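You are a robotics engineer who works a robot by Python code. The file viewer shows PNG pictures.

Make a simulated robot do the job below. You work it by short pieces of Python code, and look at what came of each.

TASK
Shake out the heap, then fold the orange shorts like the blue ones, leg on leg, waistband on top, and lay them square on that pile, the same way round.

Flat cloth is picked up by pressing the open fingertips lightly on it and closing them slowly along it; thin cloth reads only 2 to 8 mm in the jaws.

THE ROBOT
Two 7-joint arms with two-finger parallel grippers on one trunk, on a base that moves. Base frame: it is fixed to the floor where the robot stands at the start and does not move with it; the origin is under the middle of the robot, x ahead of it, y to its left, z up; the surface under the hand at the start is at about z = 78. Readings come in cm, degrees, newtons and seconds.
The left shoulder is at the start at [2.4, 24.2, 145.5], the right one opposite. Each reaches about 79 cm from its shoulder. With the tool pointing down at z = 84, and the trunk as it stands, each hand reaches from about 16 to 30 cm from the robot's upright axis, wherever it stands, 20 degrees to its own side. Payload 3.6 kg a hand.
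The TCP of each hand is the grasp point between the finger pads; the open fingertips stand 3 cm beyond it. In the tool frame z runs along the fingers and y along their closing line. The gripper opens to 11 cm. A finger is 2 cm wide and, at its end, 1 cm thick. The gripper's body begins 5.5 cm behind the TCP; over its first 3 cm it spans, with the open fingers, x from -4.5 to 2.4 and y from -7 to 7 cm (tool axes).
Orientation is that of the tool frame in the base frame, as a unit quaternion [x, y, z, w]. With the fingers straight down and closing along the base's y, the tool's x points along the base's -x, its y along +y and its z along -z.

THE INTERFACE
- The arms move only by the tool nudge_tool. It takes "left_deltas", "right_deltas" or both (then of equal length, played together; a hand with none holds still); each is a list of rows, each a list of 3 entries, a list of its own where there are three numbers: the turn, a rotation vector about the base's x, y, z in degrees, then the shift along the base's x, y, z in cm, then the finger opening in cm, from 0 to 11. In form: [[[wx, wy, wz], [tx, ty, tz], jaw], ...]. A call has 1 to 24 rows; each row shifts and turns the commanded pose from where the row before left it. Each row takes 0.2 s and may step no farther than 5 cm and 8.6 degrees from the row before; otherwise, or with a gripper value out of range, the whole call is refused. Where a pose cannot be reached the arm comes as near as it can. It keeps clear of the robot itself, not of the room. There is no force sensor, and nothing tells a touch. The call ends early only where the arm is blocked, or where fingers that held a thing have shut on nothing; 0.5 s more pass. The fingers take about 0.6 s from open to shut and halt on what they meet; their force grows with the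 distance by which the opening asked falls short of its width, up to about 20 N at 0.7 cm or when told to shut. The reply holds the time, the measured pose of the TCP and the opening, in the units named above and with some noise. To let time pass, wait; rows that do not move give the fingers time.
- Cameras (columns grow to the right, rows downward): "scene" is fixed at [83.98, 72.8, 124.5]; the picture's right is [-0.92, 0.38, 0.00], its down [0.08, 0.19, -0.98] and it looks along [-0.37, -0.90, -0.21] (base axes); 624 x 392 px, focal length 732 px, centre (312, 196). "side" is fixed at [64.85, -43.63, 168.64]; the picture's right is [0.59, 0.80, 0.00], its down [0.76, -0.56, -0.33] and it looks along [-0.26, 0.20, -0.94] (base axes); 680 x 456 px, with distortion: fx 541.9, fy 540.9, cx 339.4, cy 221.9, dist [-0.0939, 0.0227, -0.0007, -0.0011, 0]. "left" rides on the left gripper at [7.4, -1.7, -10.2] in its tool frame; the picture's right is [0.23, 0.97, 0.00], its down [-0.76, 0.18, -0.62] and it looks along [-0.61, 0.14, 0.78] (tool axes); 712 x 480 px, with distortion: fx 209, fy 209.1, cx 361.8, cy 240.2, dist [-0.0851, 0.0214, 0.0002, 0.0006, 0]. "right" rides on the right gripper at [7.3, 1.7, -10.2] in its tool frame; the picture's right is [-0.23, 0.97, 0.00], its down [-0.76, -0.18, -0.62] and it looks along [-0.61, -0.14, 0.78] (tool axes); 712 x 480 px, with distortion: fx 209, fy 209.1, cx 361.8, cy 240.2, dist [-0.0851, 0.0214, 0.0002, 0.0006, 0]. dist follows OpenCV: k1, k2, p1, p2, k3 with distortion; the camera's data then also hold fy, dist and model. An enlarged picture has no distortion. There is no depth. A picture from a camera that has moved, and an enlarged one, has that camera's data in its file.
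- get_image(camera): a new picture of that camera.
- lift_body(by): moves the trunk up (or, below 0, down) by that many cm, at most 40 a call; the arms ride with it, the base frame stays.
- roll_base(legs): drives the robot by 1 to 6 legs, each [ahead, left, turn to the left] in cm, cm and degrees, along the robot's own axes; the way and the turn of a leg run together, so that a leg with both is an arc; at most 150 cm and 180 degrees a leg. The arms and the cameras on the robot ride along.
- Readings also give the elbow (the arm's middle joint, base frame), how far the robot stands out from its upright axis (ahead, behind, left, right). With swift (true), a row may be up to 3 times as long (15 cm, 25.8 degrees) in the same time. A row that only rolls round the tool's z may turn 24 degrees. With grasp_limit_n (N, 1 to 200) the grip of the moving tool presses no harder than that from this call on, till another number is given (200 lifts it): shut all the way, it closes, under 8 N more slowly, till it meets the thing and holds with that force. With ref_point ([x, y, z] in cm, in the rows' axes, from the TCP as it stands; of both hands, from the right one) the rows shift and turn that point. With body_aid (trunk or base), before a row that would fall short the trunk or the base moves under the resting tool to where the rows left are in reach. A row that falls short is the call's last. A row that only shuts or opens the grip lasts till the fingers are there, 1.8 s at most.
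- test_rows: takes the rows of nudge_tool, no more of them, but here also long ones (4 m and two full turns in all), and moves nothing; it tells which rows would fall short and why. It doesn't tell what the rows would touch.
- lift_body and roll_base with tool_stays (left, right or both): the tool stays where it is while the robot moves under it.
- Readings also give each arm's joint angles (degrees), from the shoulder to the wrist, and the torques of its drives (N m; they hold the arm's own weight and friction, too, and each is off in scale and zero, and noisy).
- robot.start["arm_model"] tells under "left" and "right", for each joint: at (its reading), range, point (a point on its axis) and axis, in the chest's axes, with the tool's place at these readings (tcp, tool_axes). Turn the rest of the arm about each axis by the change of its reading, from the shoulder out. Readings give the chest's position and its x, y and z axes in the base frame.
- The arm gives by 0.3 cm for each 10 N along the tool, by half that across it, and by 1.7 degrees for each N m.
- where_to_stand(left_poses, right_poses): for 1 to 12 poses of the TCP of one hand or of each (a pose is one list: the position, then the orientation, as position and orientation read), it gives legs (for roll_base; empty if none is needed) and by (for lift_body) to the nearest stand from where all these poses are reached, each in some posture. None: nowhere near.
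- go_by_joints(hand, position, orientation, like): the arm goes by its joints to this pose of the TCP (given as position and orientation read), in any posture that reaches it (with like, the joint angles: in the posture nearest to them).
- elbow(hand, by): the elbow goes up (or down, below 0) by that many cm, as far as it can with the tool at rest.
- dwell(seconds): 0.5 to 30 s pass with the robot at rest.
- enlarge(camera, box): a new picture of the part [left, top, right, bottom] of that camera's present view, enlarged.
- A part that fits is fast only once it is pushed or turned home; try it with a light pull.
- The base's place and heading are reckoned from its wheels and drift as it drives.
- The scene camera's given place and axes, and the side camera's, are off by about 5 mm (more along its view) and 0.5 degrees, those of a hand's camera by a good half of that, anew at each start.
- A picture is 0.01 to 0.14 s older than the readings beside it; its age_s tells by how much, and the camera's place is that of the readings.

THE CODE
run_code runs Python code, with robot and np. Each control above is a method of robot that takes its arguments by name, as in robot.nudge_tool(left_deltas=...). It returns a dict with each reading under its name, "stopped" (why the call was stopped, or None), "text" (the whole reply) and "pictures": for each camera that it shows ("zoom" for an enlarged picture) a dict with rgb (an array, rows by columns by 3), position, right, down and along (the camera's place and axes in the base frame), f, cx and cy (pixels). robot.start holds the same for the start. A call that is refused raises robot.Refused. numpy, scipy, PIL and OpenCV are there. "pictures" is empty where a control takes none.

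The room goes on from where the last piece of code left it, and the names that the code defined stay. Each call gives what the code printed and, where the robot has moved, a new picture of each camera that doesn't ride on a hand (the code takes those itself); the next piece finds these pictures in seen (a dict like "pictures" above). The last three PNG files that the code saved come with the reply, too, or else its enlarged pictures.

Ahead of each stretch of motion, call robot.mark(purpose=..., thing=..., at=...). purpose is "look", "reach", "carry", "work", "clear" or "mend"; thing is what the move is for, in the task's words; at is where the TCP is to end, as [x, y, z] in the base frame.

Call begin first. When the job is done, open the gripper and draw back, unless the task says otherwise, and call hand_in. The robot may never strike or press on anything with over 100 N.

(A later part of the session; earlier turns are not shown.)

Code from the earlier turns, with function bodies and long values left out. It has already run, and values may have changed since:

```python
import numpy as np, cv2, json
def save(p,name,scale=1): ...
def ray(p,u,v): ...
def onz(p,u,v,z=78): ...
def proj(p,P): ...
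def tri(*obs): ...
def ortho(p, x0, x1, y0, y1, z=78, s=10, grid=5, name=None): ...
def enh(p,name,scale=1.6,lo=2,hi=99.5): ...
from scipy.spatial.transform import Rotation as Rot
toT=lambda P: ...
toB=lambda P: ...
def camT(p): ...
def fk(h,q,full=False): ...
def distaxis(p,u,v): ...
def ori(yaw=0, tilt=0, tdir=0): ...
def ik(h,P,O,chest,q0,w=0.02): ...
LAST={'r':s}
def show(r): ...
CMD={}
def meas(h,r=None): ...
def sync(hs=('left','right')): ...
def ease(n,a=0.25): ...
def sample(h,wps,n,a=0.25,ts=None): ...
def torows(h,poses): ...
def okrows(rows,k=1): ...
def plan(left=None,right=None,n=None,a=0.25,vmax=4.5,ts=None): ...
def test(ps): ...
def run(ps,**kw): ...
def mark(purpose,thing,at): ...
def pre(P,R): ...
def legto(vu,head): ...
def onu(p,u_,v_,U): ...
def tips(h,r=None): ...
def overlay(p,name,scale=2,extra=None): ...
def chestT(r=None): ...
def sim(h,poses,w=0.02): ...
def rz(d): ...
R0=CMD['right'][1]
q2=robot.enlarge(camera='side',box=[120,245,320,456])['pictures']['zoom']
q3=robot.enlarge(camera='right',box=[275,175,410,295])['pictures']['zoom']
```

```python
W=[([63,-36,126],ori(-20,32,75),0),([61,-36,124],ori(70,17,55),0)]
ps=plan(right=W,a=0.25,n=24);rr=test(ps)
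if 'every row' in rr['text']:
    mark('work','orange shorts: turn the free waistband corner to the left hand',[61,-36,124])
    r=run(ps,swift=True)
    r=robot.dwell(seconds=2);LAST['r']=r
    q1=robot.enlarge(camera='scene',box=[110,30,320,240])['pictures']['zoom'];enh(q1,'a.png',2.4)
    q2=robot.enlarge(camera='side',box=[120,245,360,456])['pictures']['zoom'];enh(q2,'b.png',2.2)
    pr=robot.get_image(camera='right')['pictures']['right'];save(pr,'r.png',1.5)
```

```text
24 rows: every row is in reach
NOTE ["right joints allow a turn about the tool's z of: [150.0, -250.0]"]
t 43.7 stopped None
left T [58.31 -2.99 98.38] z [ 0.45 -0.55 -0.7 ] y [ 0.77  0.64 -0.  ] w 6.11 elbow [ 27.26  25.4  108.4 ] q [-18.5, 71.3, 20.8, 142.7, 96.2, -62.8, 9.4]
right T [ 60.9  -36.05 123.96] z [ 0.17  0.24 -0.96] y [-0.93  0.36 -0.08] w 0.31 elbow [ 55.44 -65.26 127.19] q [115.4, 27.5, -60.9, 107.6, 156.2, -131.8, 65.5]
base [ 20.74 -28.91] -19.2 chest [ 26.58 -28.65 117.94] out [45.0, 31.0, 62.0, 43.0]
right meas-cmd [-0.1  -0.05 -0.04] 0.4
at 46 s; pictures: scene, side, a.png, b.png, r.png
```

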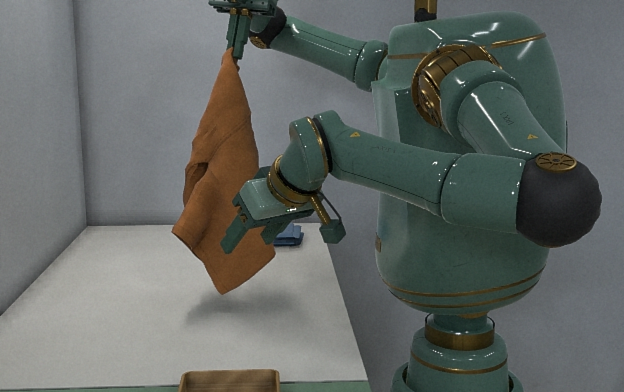

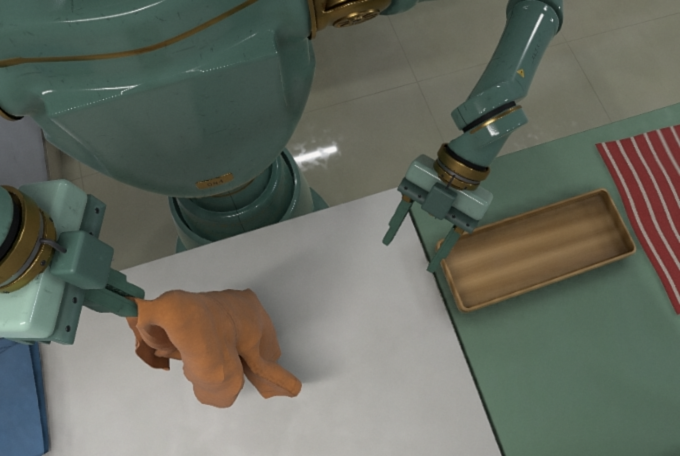

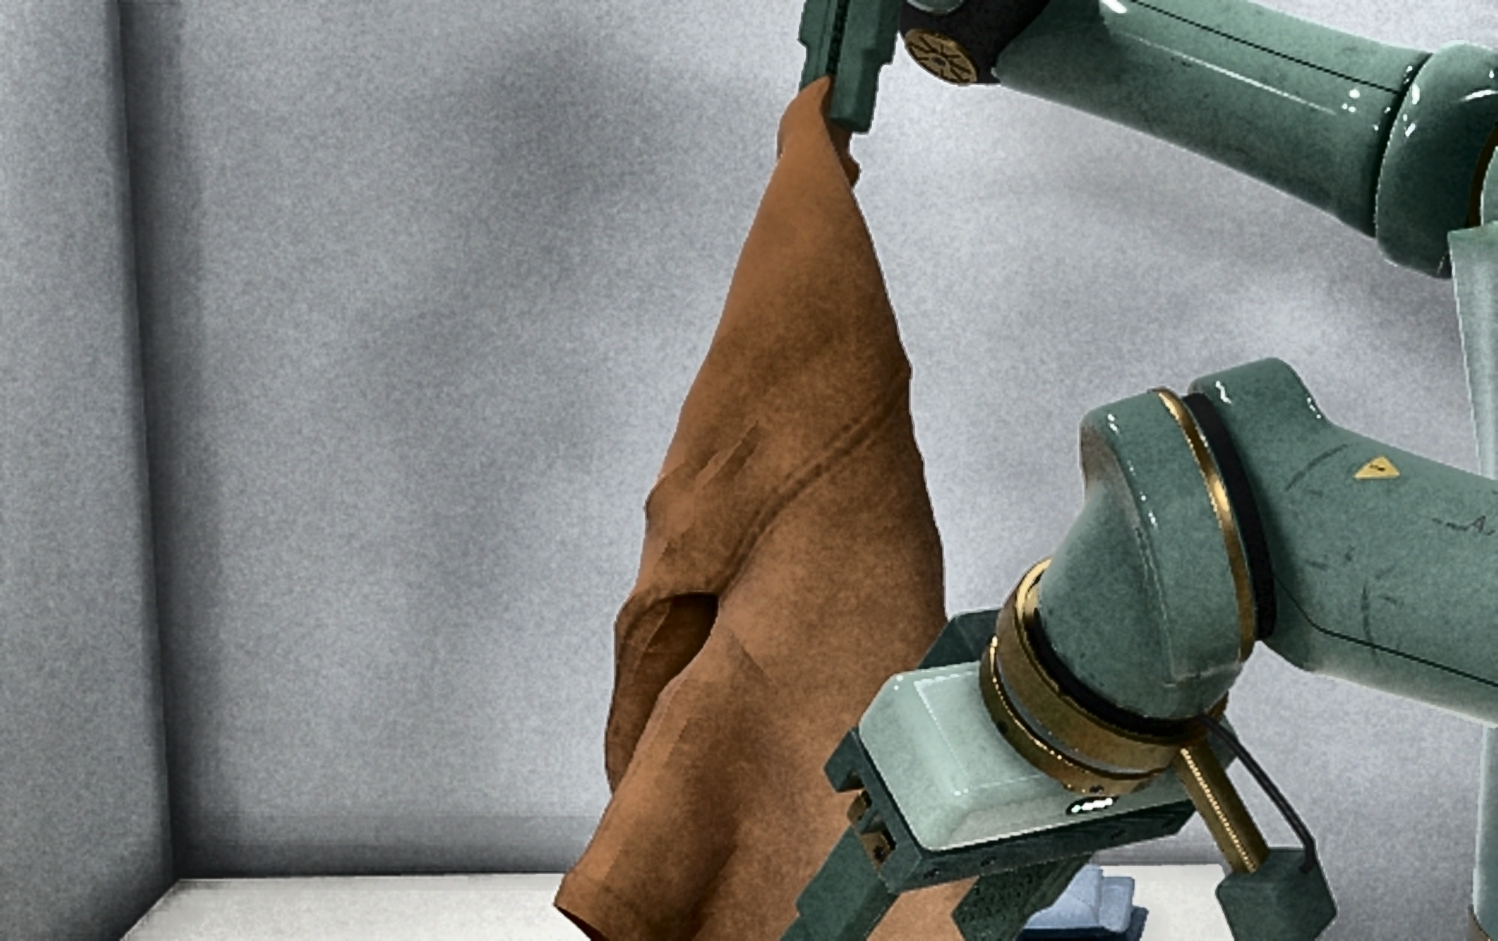

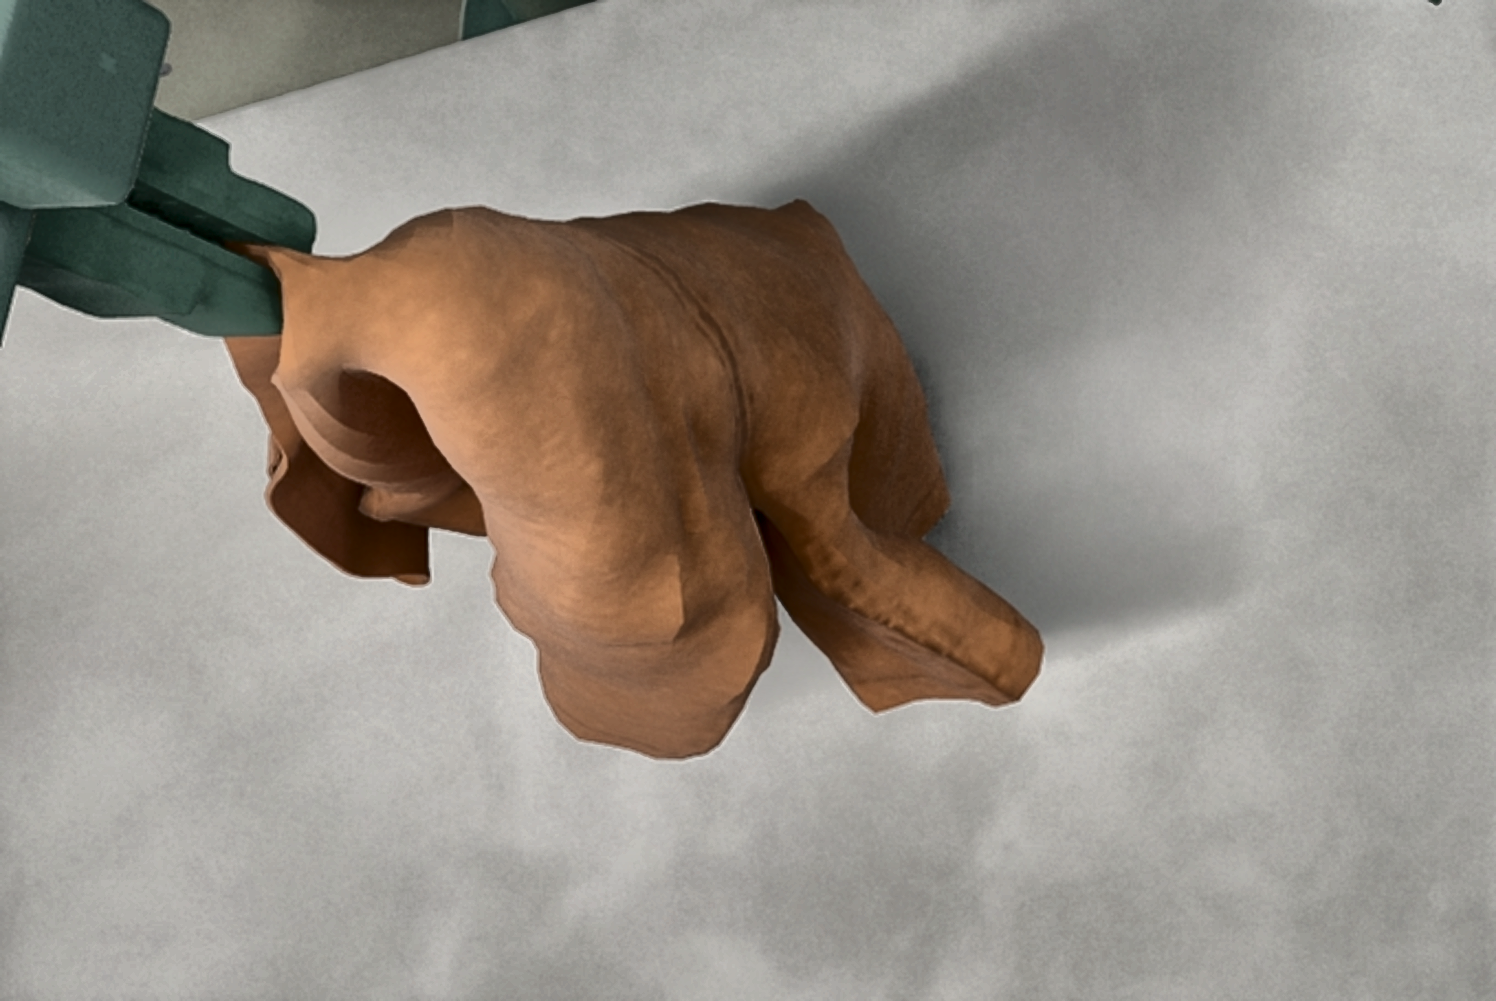

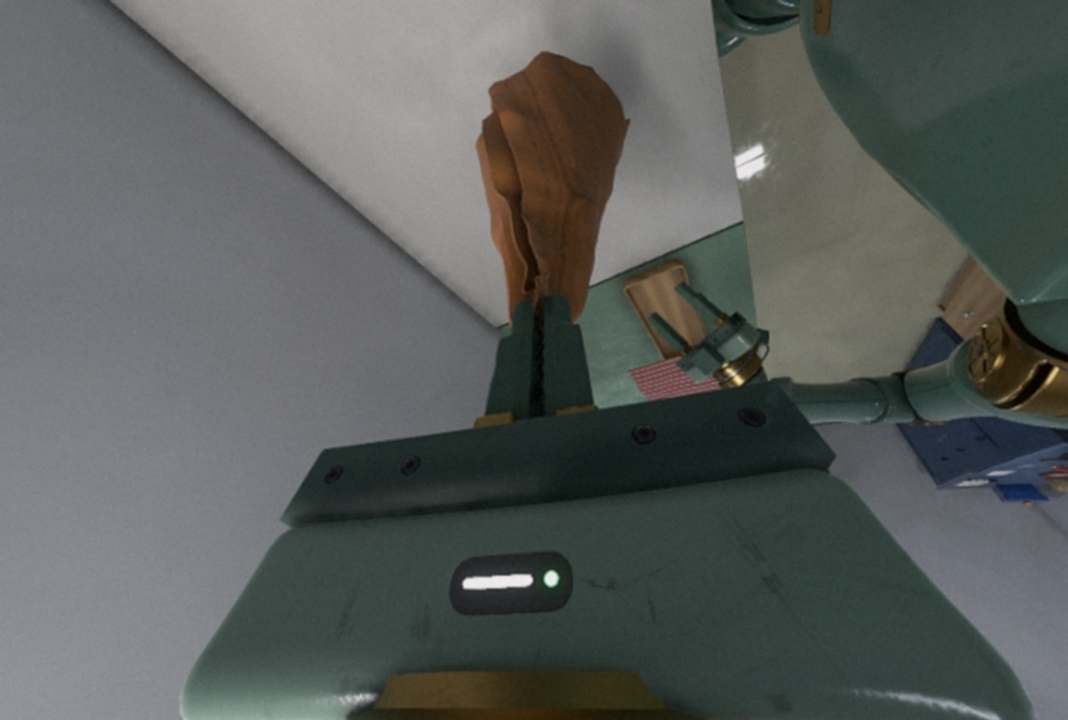

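```python
W=[([63,-38,124],ori(145,22,5),0)]
ps=plan(right=W,a=0.35,n=15);rr=test(ps)
for q,e,el in sim('right',ps['right'])[3::4]: print(q.round(0),round(e,2),el)
if 'every row' in rr['text']:
    r=run(ps)
    r=robot.dwell(seconds=2);LAST['r']=r
    q1=robot.enlarge(camera='scene',box=[110,30,320,240])['pictures']['zoom'];enh(q1,'a.png',2.4)
    q2=robot.enlarge(camera='side',box=[100,245,340,456])['pictures']['zoom'];enh(q2,'b.png',2.2)
    pr=robot.get_image(camera='right')['pictures']['right'];save(pr,'r.png',1.5)
```

```text
15 rows: every row is in reach
[ 115.   26.  -60.  106.  159. -138.   56.] 0.0 [ 55.79 -64.45 127.18]
[ 116.   25.  -61.  107.  162. -148.   35.] 0.0 [ 55.96 -63.7  127.57]
[ 115.   24.  -60.  109.  162. -154.   14.] 0.0 [ 56.07 -63.6  127.36]
NOTE ["right joints allow a turn about the tool's z of: [230.0, -180.0]"]
t 49.1 stopped None
left T [58.29 -3.   98.39] z [ 0.45 -0.55 -0.7 ] y [ 0.77  0.64 -0.  ] w 6.11 elbow [ 27.24  25.39 108.31] q [-18.6, 71.3, 21.3, 142.8, 96.5, -63.0, 9.5]
right T [ 62.9  -38.03 124.05] z [ 0.37  0.04 -0.93] y [-0.53 -0.81 -0.25] w 0.31 elbow [ 53.87 -65.38 130.62] q [124.0, 28.2, -70.5, 110.1, 150.8, -135.0, -10.6]
base [ 20.74 -28.91] -19.2 chest [ 26.59 -28.67 117.8 ] out [45.0, 31.0, 62.0, 43.0]
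right meas-cmd [-0.1  -0.03  0.05] 0.3
at 52 s; pictures: scene, side, a.png, b.png, r.png
```

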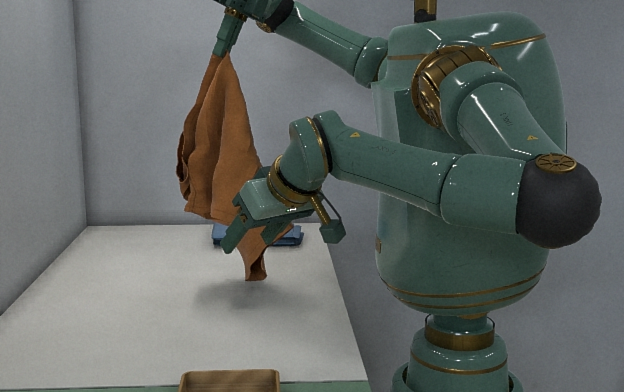

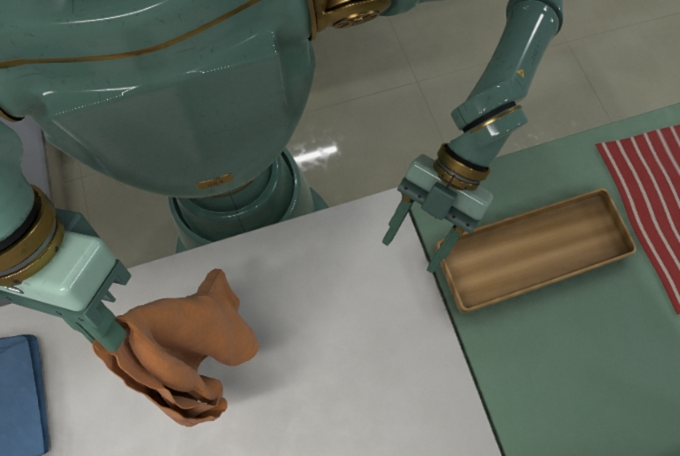

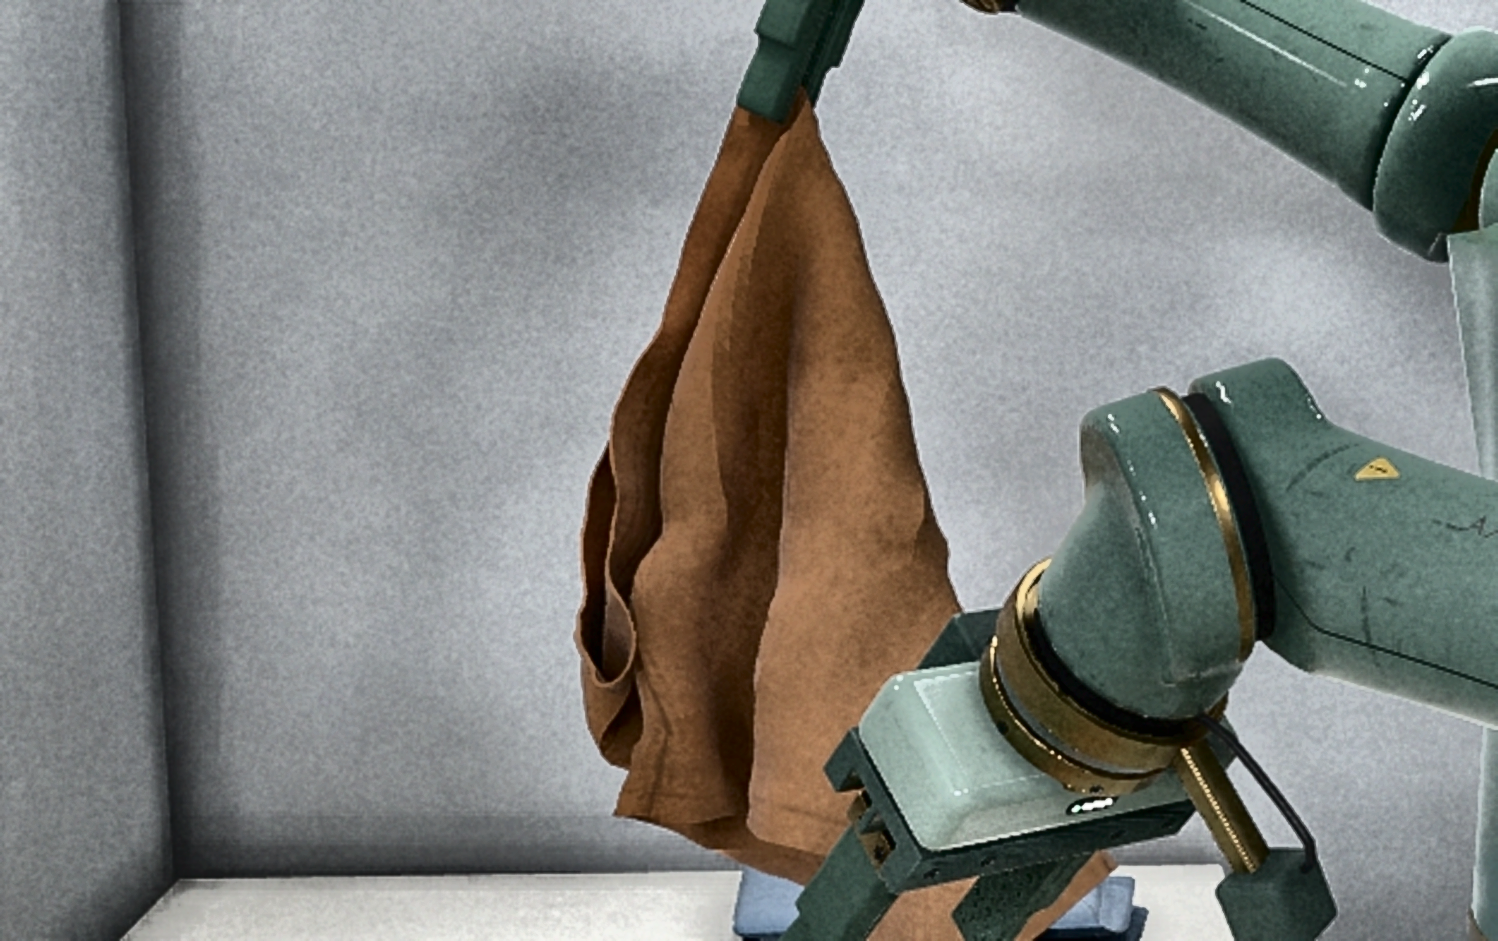

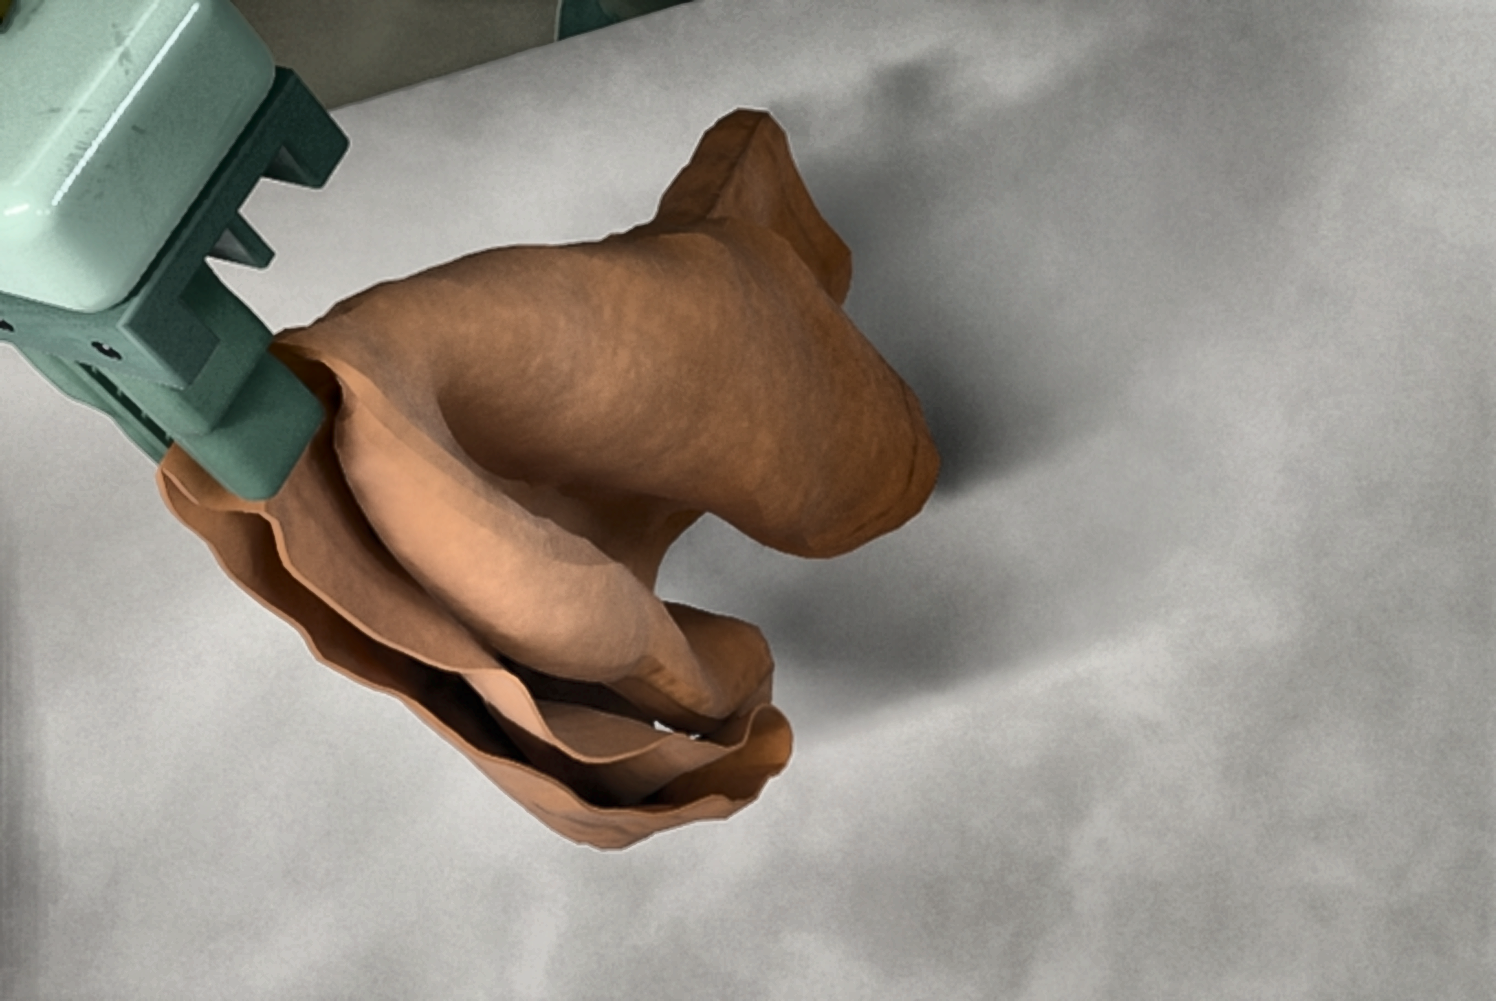

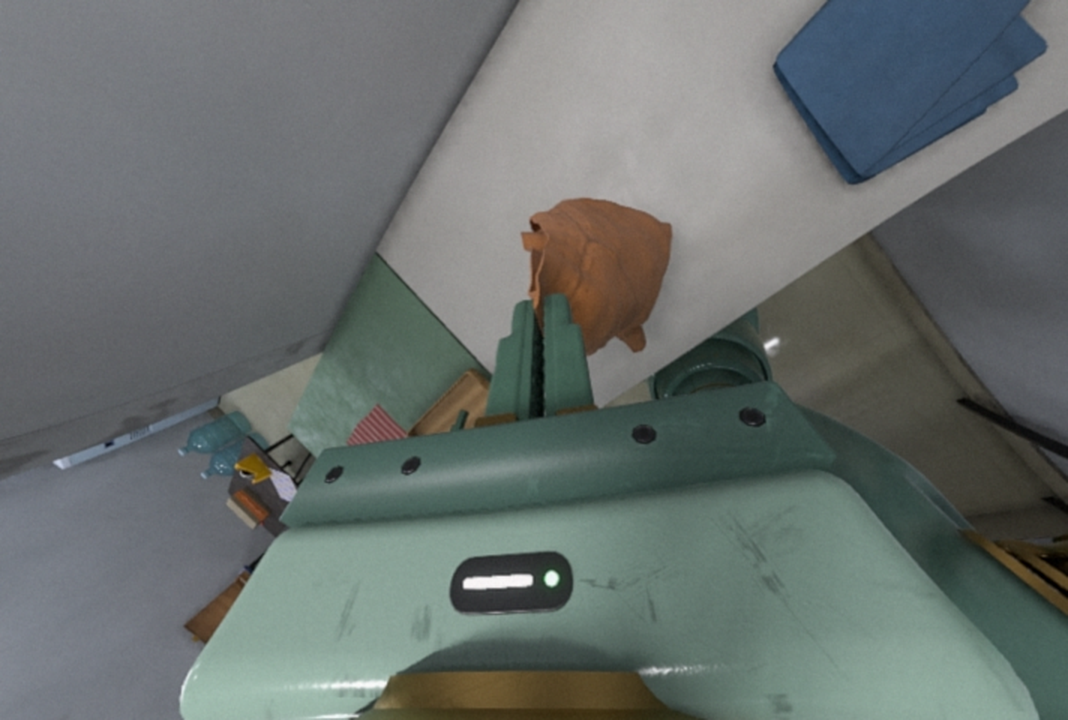

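```python
q1=robot.enlarge(camera='scene',box=[160,125,240,225])['pictures']['zoom'];enh(q1,'a.png',2.4)
q2=robot.enlarge(camera='side',box=[150,365,250,440])['pictures']['zoom'];enh(q2,'b.png',2.2)
q3=robot.enlarge(camera='right',box=[330,120,410,200])['pictures']['zoom'];enh(q3,'c.png',2)
```

```text
at 52 s; pictures: a.png, b.png, c.png
```

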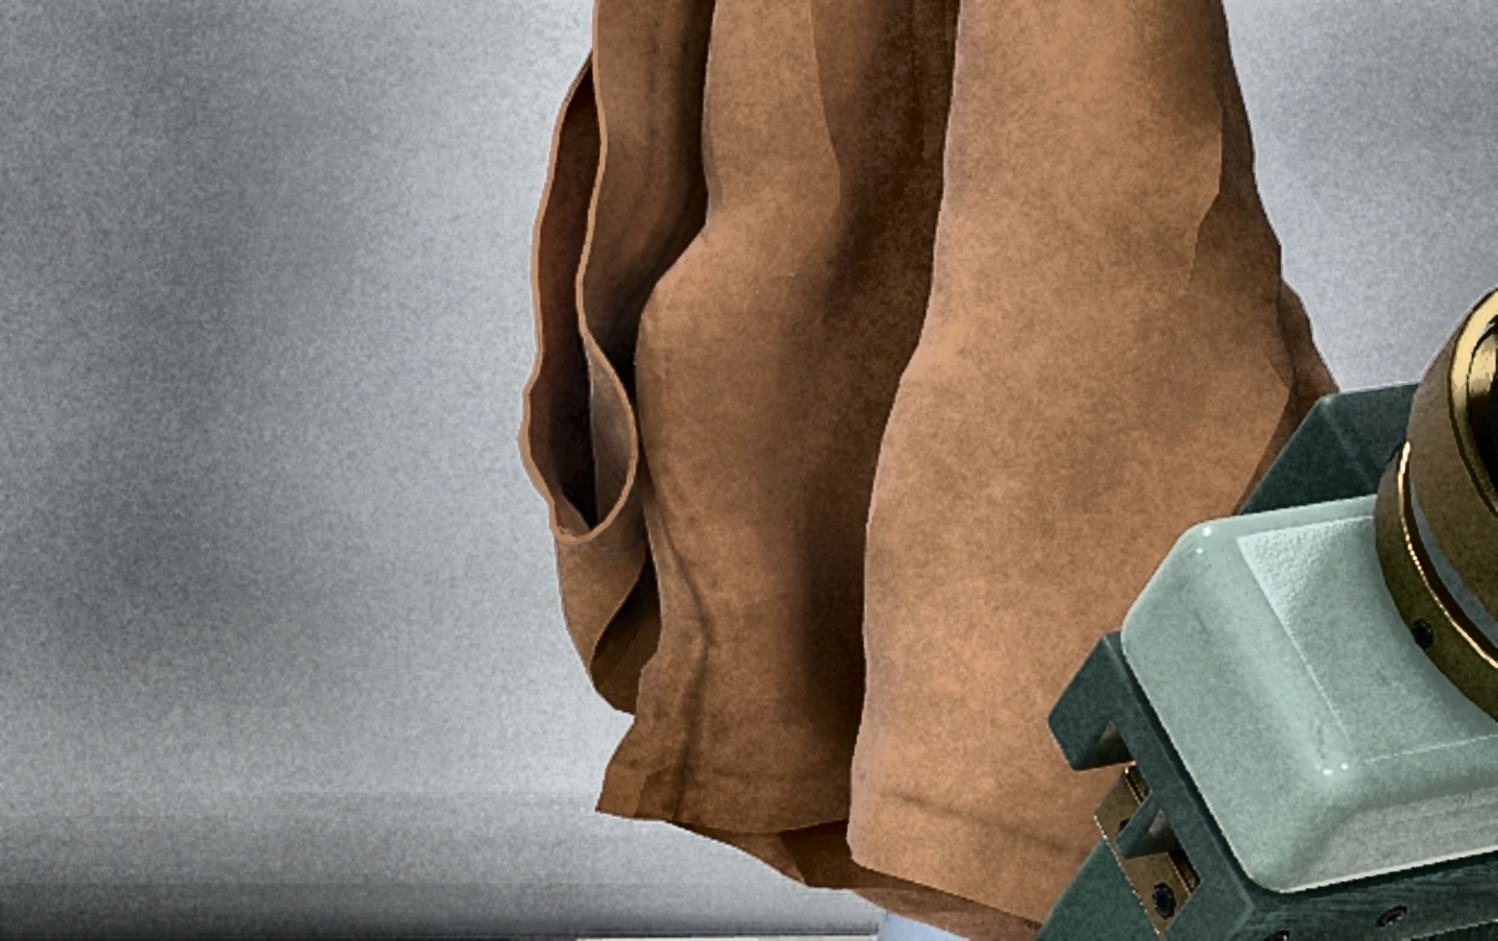

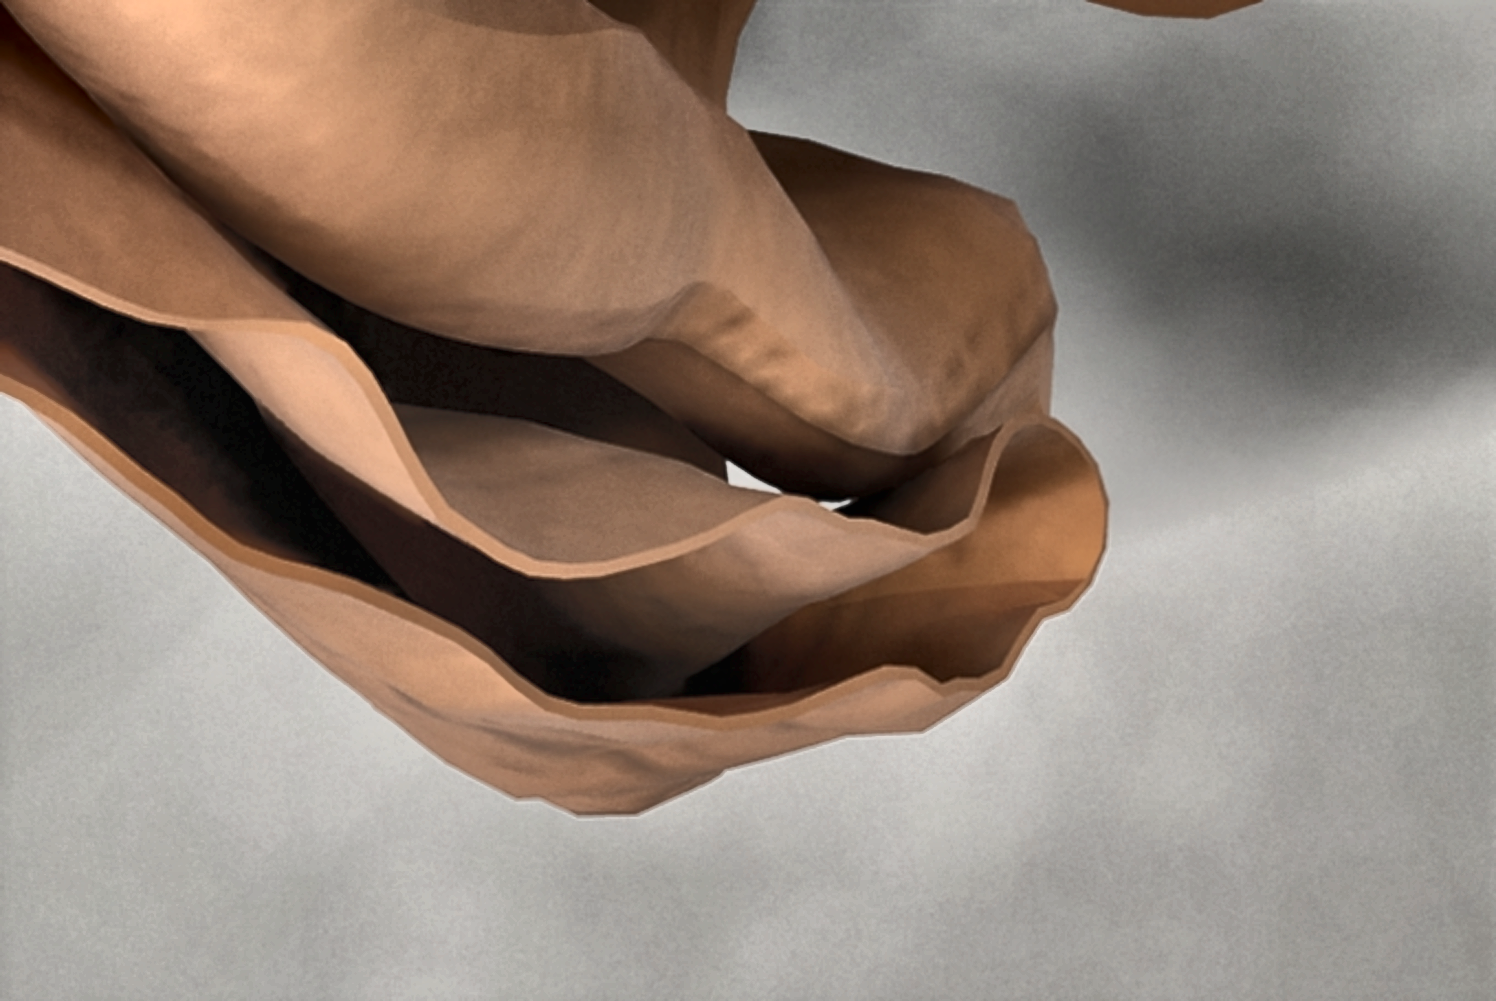

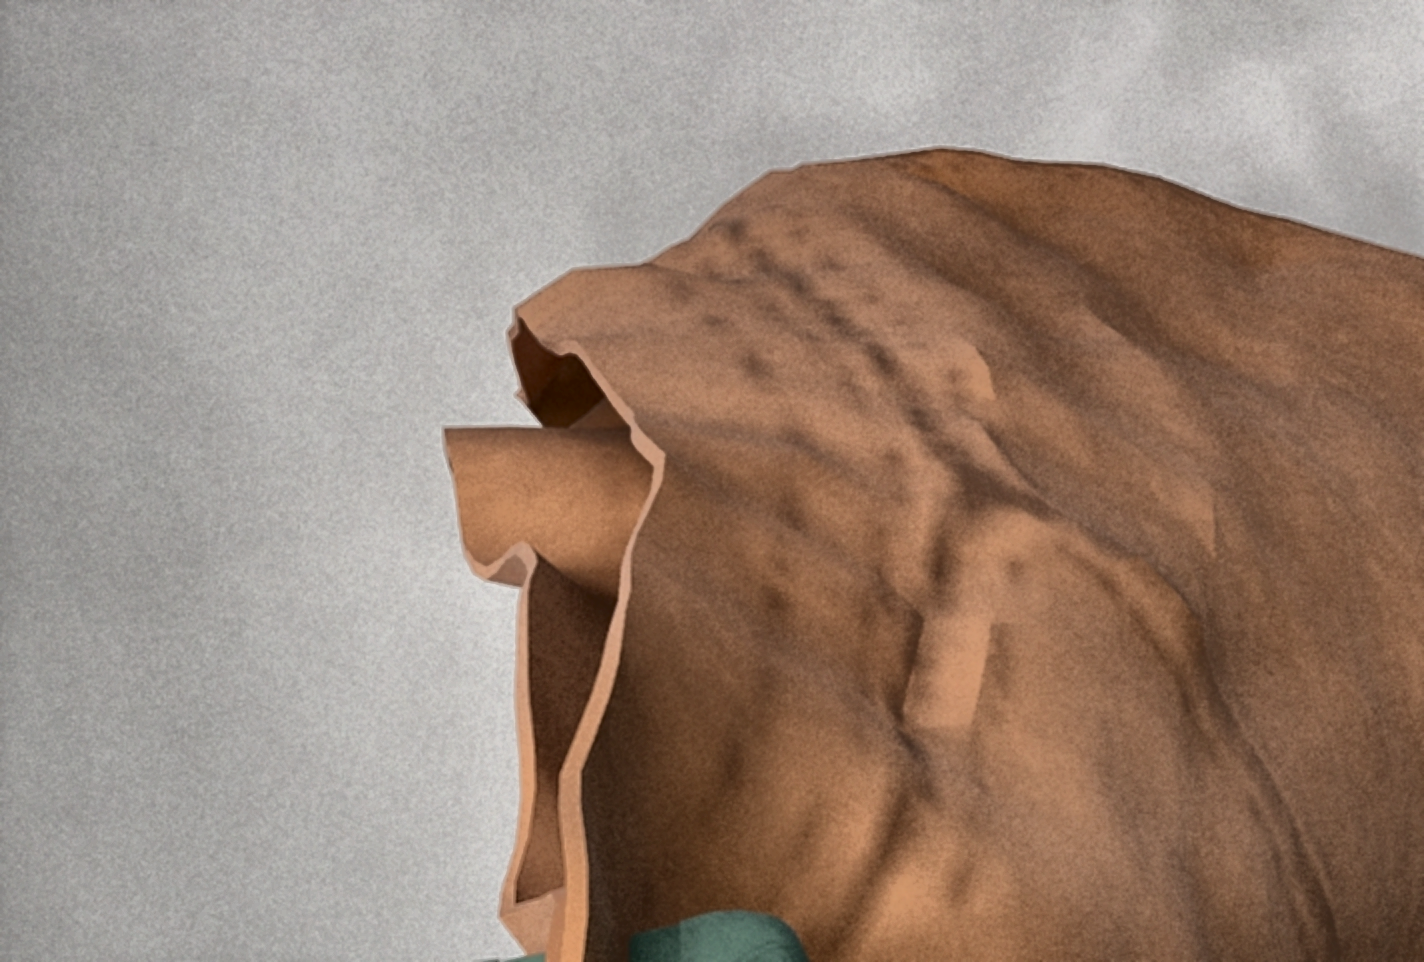

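```python
def dens(pl,k,n=20):
    pl=np.array(pl,float)/k;return np.vstack([np.linspace(pl[i],pl[i+1],n,endpoint=False) for i in range(len(pl)-1)]+[pl[-1:]])
def match(pA,A,kA,pB,Bc,kB):
    Bd=dens(Bc,kB)
    for a in A:
        res=[tri((pA,a[0]/kA,a[1]/kA),(pB,*b)) for b in Bd];e=[x[1][0] for x in res];i=int(np.argmin(e))
        print(a,toT(res[i][0]),e[i],(Bd[i]*kB).round())
print('tip',toT(tri((q1,585/2.4,540/2.4),(q2,1105/2.2,520/2.2))[0]),tri((q1,585/2.4,540/2.4),(q2,1105/2.2,520/2.2))[1])
print('near layer');match(q1,[(597,50),(603,150),(580,290),(600,350),(635,440),(620,510)],2.4,q2,[(0,255),(180,322),(340,340),(440,515),(545,572),(680,550),(790,497),(930,540),(972,520),(1005,430),(1050,420),(1100,470)],2.2)
print('far layer');match(q1,[(560,110),(535,250),(538,360),(522,440),(552,510)],2.4,q2,[(0,380),(240,555),(440,620),(560,705),(720,720),(890,668),(950,688),(1005,678),(1075,605),(1105,520)],2.2)
print('flap');match(q1,[(705,230),(640,320),(645,500),(660,650),(597,810)],2.4,q2,[(350,300),(600,355),(670,340),(860,445),(920,452),(1050,320)],2.2)
```

```text
tip [ 71.02 -33.25  99.63] [0.05, 0.05]
near layer
(597, 50) [ 70.69 -35.75 108.65] 0.0 [586. 565.]
(603, 150) [ 70.63 -35.61 106.75] 0.0 [660. 553.]
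(580, 290) [ 70.98 -34.   104.31] 0.0 [916. 536.]
(600, 350) [ 70.71 -34.55 103.06] 0.0 [881. 525.]
(635, 440) [ 70.22 -35.49 101.15] 0.01 [818. 506.]
(620, 510) [ 70.51 -35.19  99.84] 0.0 [888. 527.]
far layer
(560, 110) [ 71.52 -36.59 107.4 ] 0.01 [548. 696.]
(535, 250) [ 72.   -35.73 104.82] 0.0 [737. 715.]
(538, 360) [ 71.92 -34.88 102.83] 0.0 [882. 671.]
(522, 440) [ 72.22 -34.35 101.38] 0.0 [980. 682.]
(552, 510) [ 71.83 -35.36  99.82] 0.0 [902. 672.]
flap
(705, 230) [ 68.76 -35.74 105.18] 0.0 [646. 345.]
(640, 320) [ 69.94 -34.52 103.64] 0.01 [850. 440.]
(645, 500) [ 69.97 -34.68 100.13] 0.0 [920. 452.]
(660, 650) [ 69.79 -35.32  97.06] 0.07 [920. 452.]
(597, 810) [ 70.35 -35.85  93.89] 0.89 [920. 452.]
at 52 s; pictures: none, as the robot has not moved
```

```python
RLg=ori(-75,80,-75);dz=RLg.as_matrix()[:,2]
C2=np.array([71.3,-33.3,100.7])+[0.5,0.5,-0.2]
Pp=C2-dz*(3+4)
ps=plan(left=[(Pp-dz*5,ori(-70,72,-70),4),(Pp,RLg,3.6)],vmax=3.5);rr=test(ps)
for q,e,el in sim('left',ps['left'])[1::3]: print(q.round(0),round(e,2),el)
if 'every row' in rr['text']:
    mark('reach','orange shorts, second waistband corner',C2-dz*1.3)
    r=run(ps)
    q2=robot.enlarge(camera='side',box=[170,350,300,445])['pictures']['zoom'];overlay(q2,'b.png',2)
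    pl=robot.enlarge(camera='left',box=[270,110,450,290])['pictures']['zoom'];overlay(pl,'c.png',2)
```

```text
11 rows: every row is in reach
[-25.  90.  21. 141.  92. -38.   8.] 0.0 [ 31.91  26.69 116.84]
[-45. 116.  35. 132.  88.  -4.   1.] 0.0 [ 42.74  22.71 124.42]
[-58. 133.  42. 121.  77.  18.   2.] 0.0 [ 50.65  16.84 124.5 ]
[-64. 144.  43. 111.  72.  34.  -1.] 0.0 [ 54.85  11.93 123.22]
NOTE ["left joints allow a turn about the tool's z of: [150.0, -250.0]"]
t 54.8 stopped None
left T [ 70.06 -26.08 101.7 ] z [ 0.26 -0.95 -0.18] y [ 0.96  0.26 -0.  ] w 3.69 elbow [44.35  8.74 93.8 ] q [37.0, 28.2, -31.5, 111.7, 101.2, -56.7, -23.3]
right T [ 62.9  -38.01 124.03] z [ 0.37  0.04 -0.93] y [-0.53 -0.81 -0.25] w 0.31 elbow [ 53.87 -65.38 130.62] q [123.9, 28.2, -70.5, 110.2, 150.7, -135.0, -10.5]
base [ 20.74 -28.91] -19.2 chest [ 26.58 -28.68 117.83] out [53.0, 31.0, 45.0, 43.0]
left meas-cmd [ 0.04  0.06 -0.02] 0.4
at 55 s; pictures: scene, side, b.png, c.png
```

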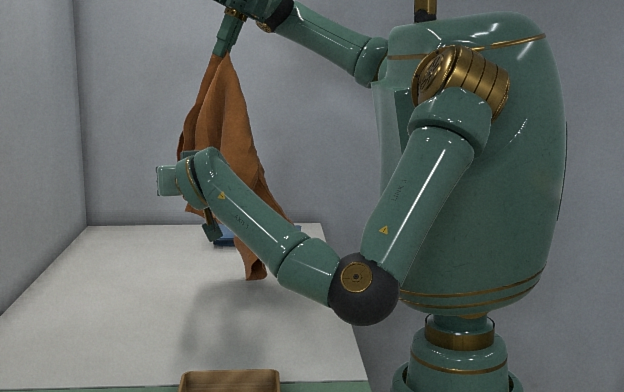

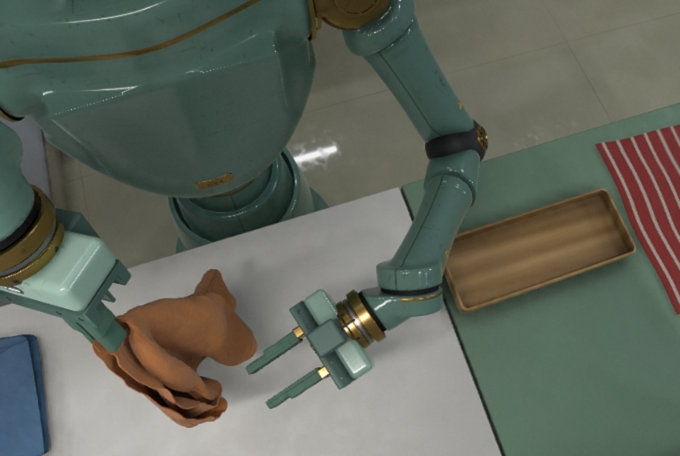

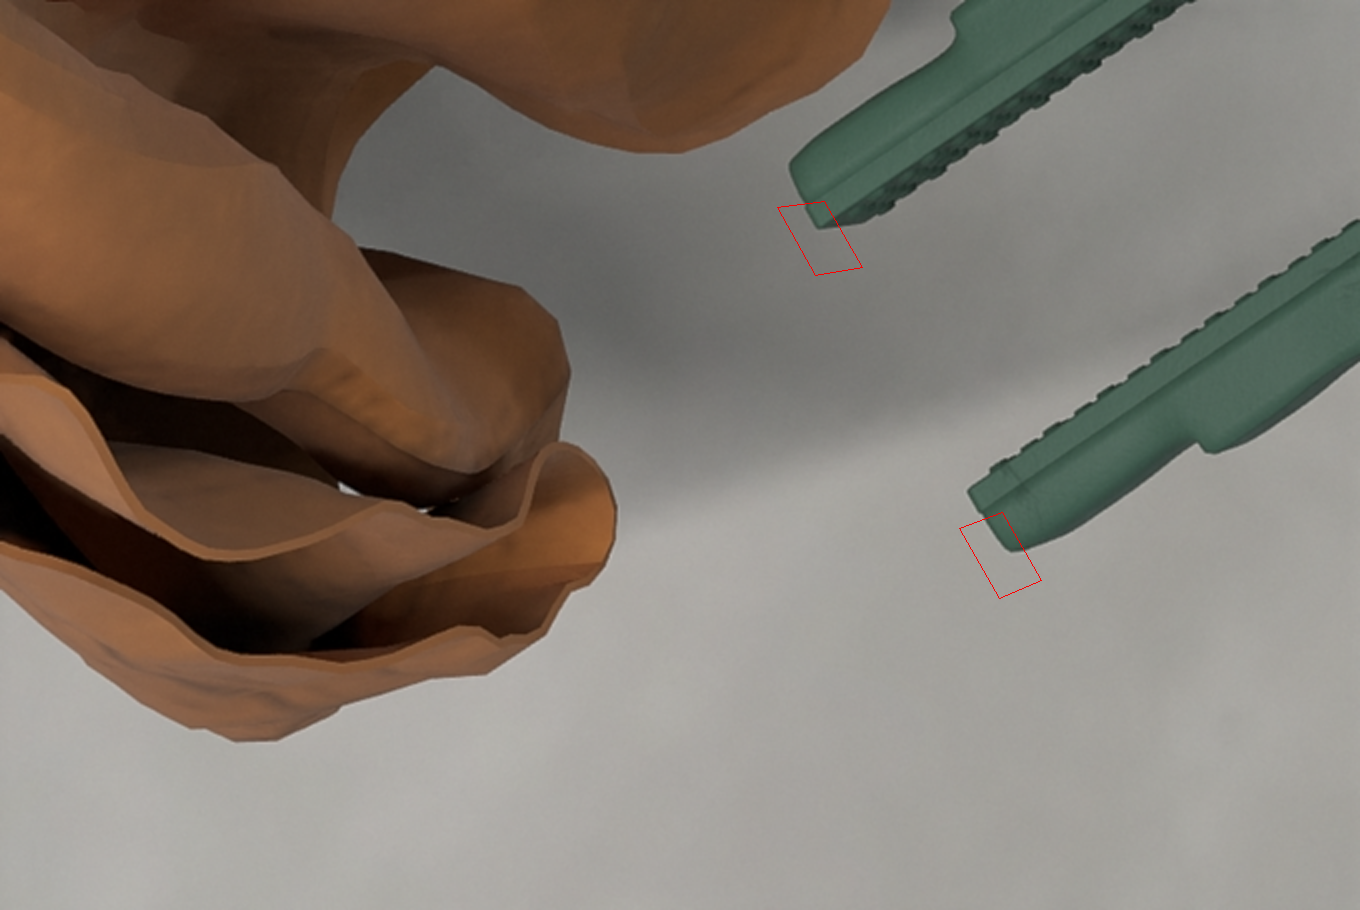

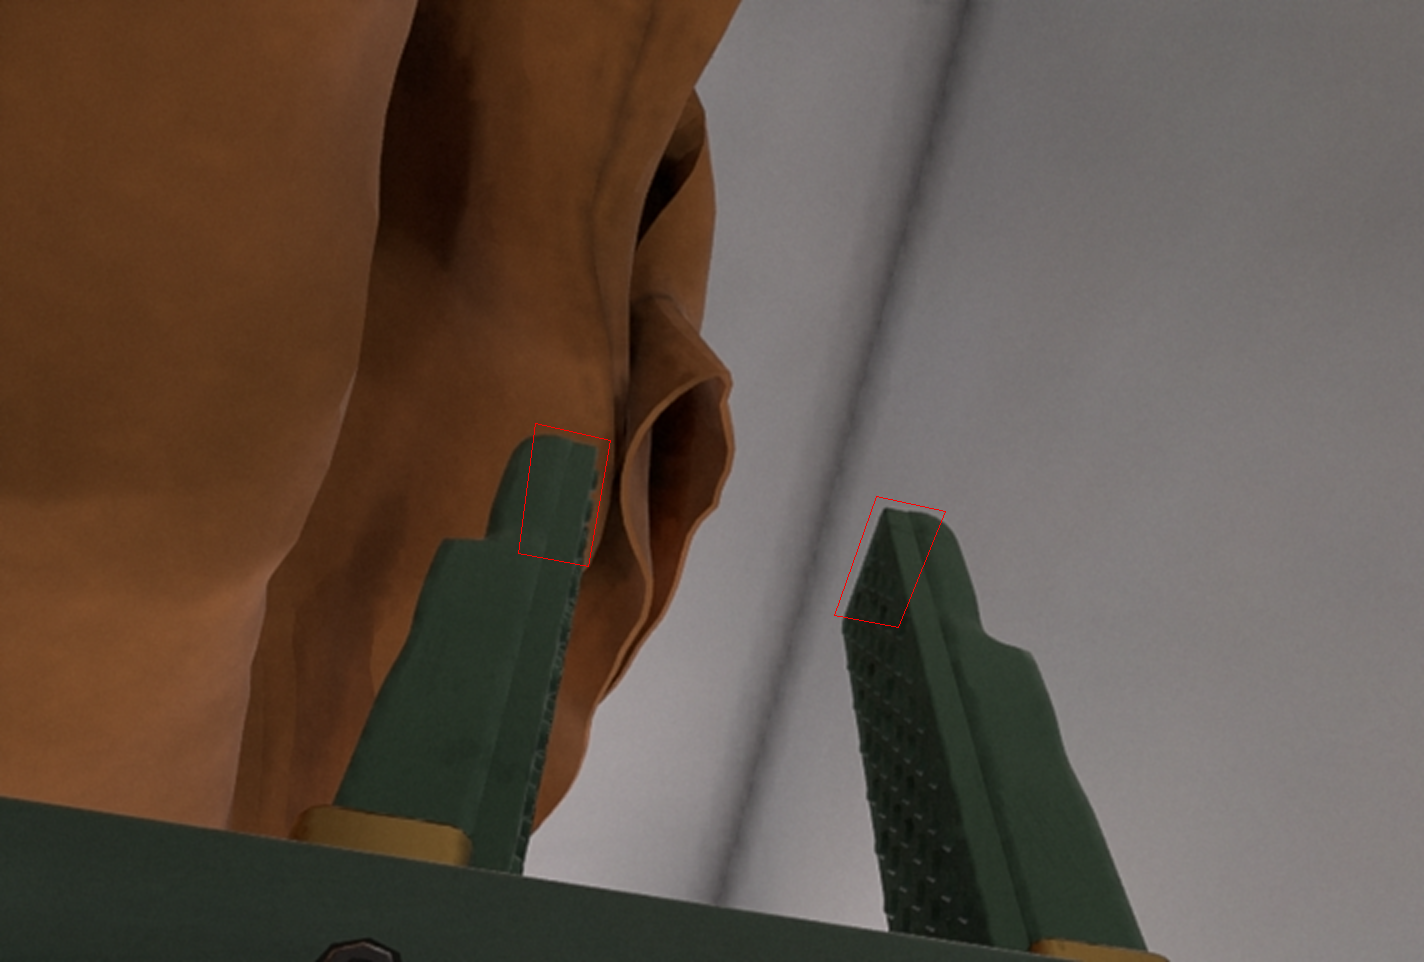

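```python
tp=tips('left');print(tp)
qT=camT(q2)
def zpt(p,u,v,z):
    o,d=ray(p,u,v);return o+d*(z-o[2])/d[2]
offs=[zpt(qT,820/2,228/2,tp[0][0][2])-tp[0][0],zpt(qT,968/2,492/2,tp[1][0][2])-tp[1][0]];print(offs);off=np.mean(offs,0)
lT=camT(pl);lT['position']=lT['position']+off
print('lobe tip',tri((lT,725/2,378/2),(qT,612/2,535/2)),'near bulge',tri((lT,625/2,480/2),(qT,555/2,442/2)))
for uv in [(555,442),(520,520),(470,470),(450,525),(615,510)]: print(uv,zpt(qT,uv[0]/2,uv[1]/2,101.7))
```

```text
[[[ 69.1  -29.59 102.15]
  [ 69.   -29.25 100.19]
  [ 68.04 -29.51 100.19]
  [ 68.14 -29.85 102.16]]

 [[ 72.66 -28.62 102.14]
  [ 72.56 -28.27 100.18]
  [ 73.53 -28.01 100.17]
  [ 73.63 -28.35 102.14]]]
[array([-0.54,  0.21,  0.  ]), array([-0.37,  0.23,  0.  ])]
lobe tip (array([ 71.38, -33.21, 100.02]), [0.1, 0.1]) near bulge (array([ 70.09, -33.29, 102.07]), [0.0, 0.0])
(555, 442) [ 70.06 -33.36 101.7 ]
(520, 520) [ 70.86 -34.01 101.7 ]
(470, 470) [ 70.07 -34.49 101.7 ]
(450, 525) [ 70.64 -34.88 101.7 ]
(615, 510) [ 71.11 -32.82 101.7 ]
at 55 s; pictures: none, as the robot has not moved
```

```python
ps=plan(left=[([71.15,-30.1,101.6],None,3.6),([72.05,-31.9,101.5],None,3.6)],n=6,a=0.3)
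r=run(ps)
q2=robot.enlarge(camera='side',box=[170,350,300,445])['pictures']['zoom'];save(q2,'b.png',2)
pl=robot.enlarge(camera='left',box=[270,110,450,290])['pictures']['zoom'];save(pl,'c.png',2)
```

```text
NOTE ["left joints allow a turn about the tool's z of: [150.0, -250.0]"]
t 56.6 stopped None
left T [ 72.06 -31.87 101.46] z [ 0.26 -0.95 -0.18] y [ 0.97  0.26 -0.  ] w 3.69 elbow [47.28  3.92 93.69] q [42.1, 19.3, -36.7, 104.3, 93.7, -55.2, -21.4]
right T [ 62.91 -38.01 124.02] z [ 0.37  0.04 -0.93] y [-0.53 -0.81 -0.25] w 0.31 elbow [ 53.87 -65.38 130.62] q [123.9, 28.2, -70.5, 110.2, 150.7, -135.0, -10.5]
base [ 20.74 -28.91] -19.2 chest [ 26.59 -28.68 117.83] out [55.0, 31.0, 40.0, 43.0]
left meas-cmd [ 0.01  0.03 -0.04] 0.5
at 57 s; pictures: scene, side, b.png, c.png
```

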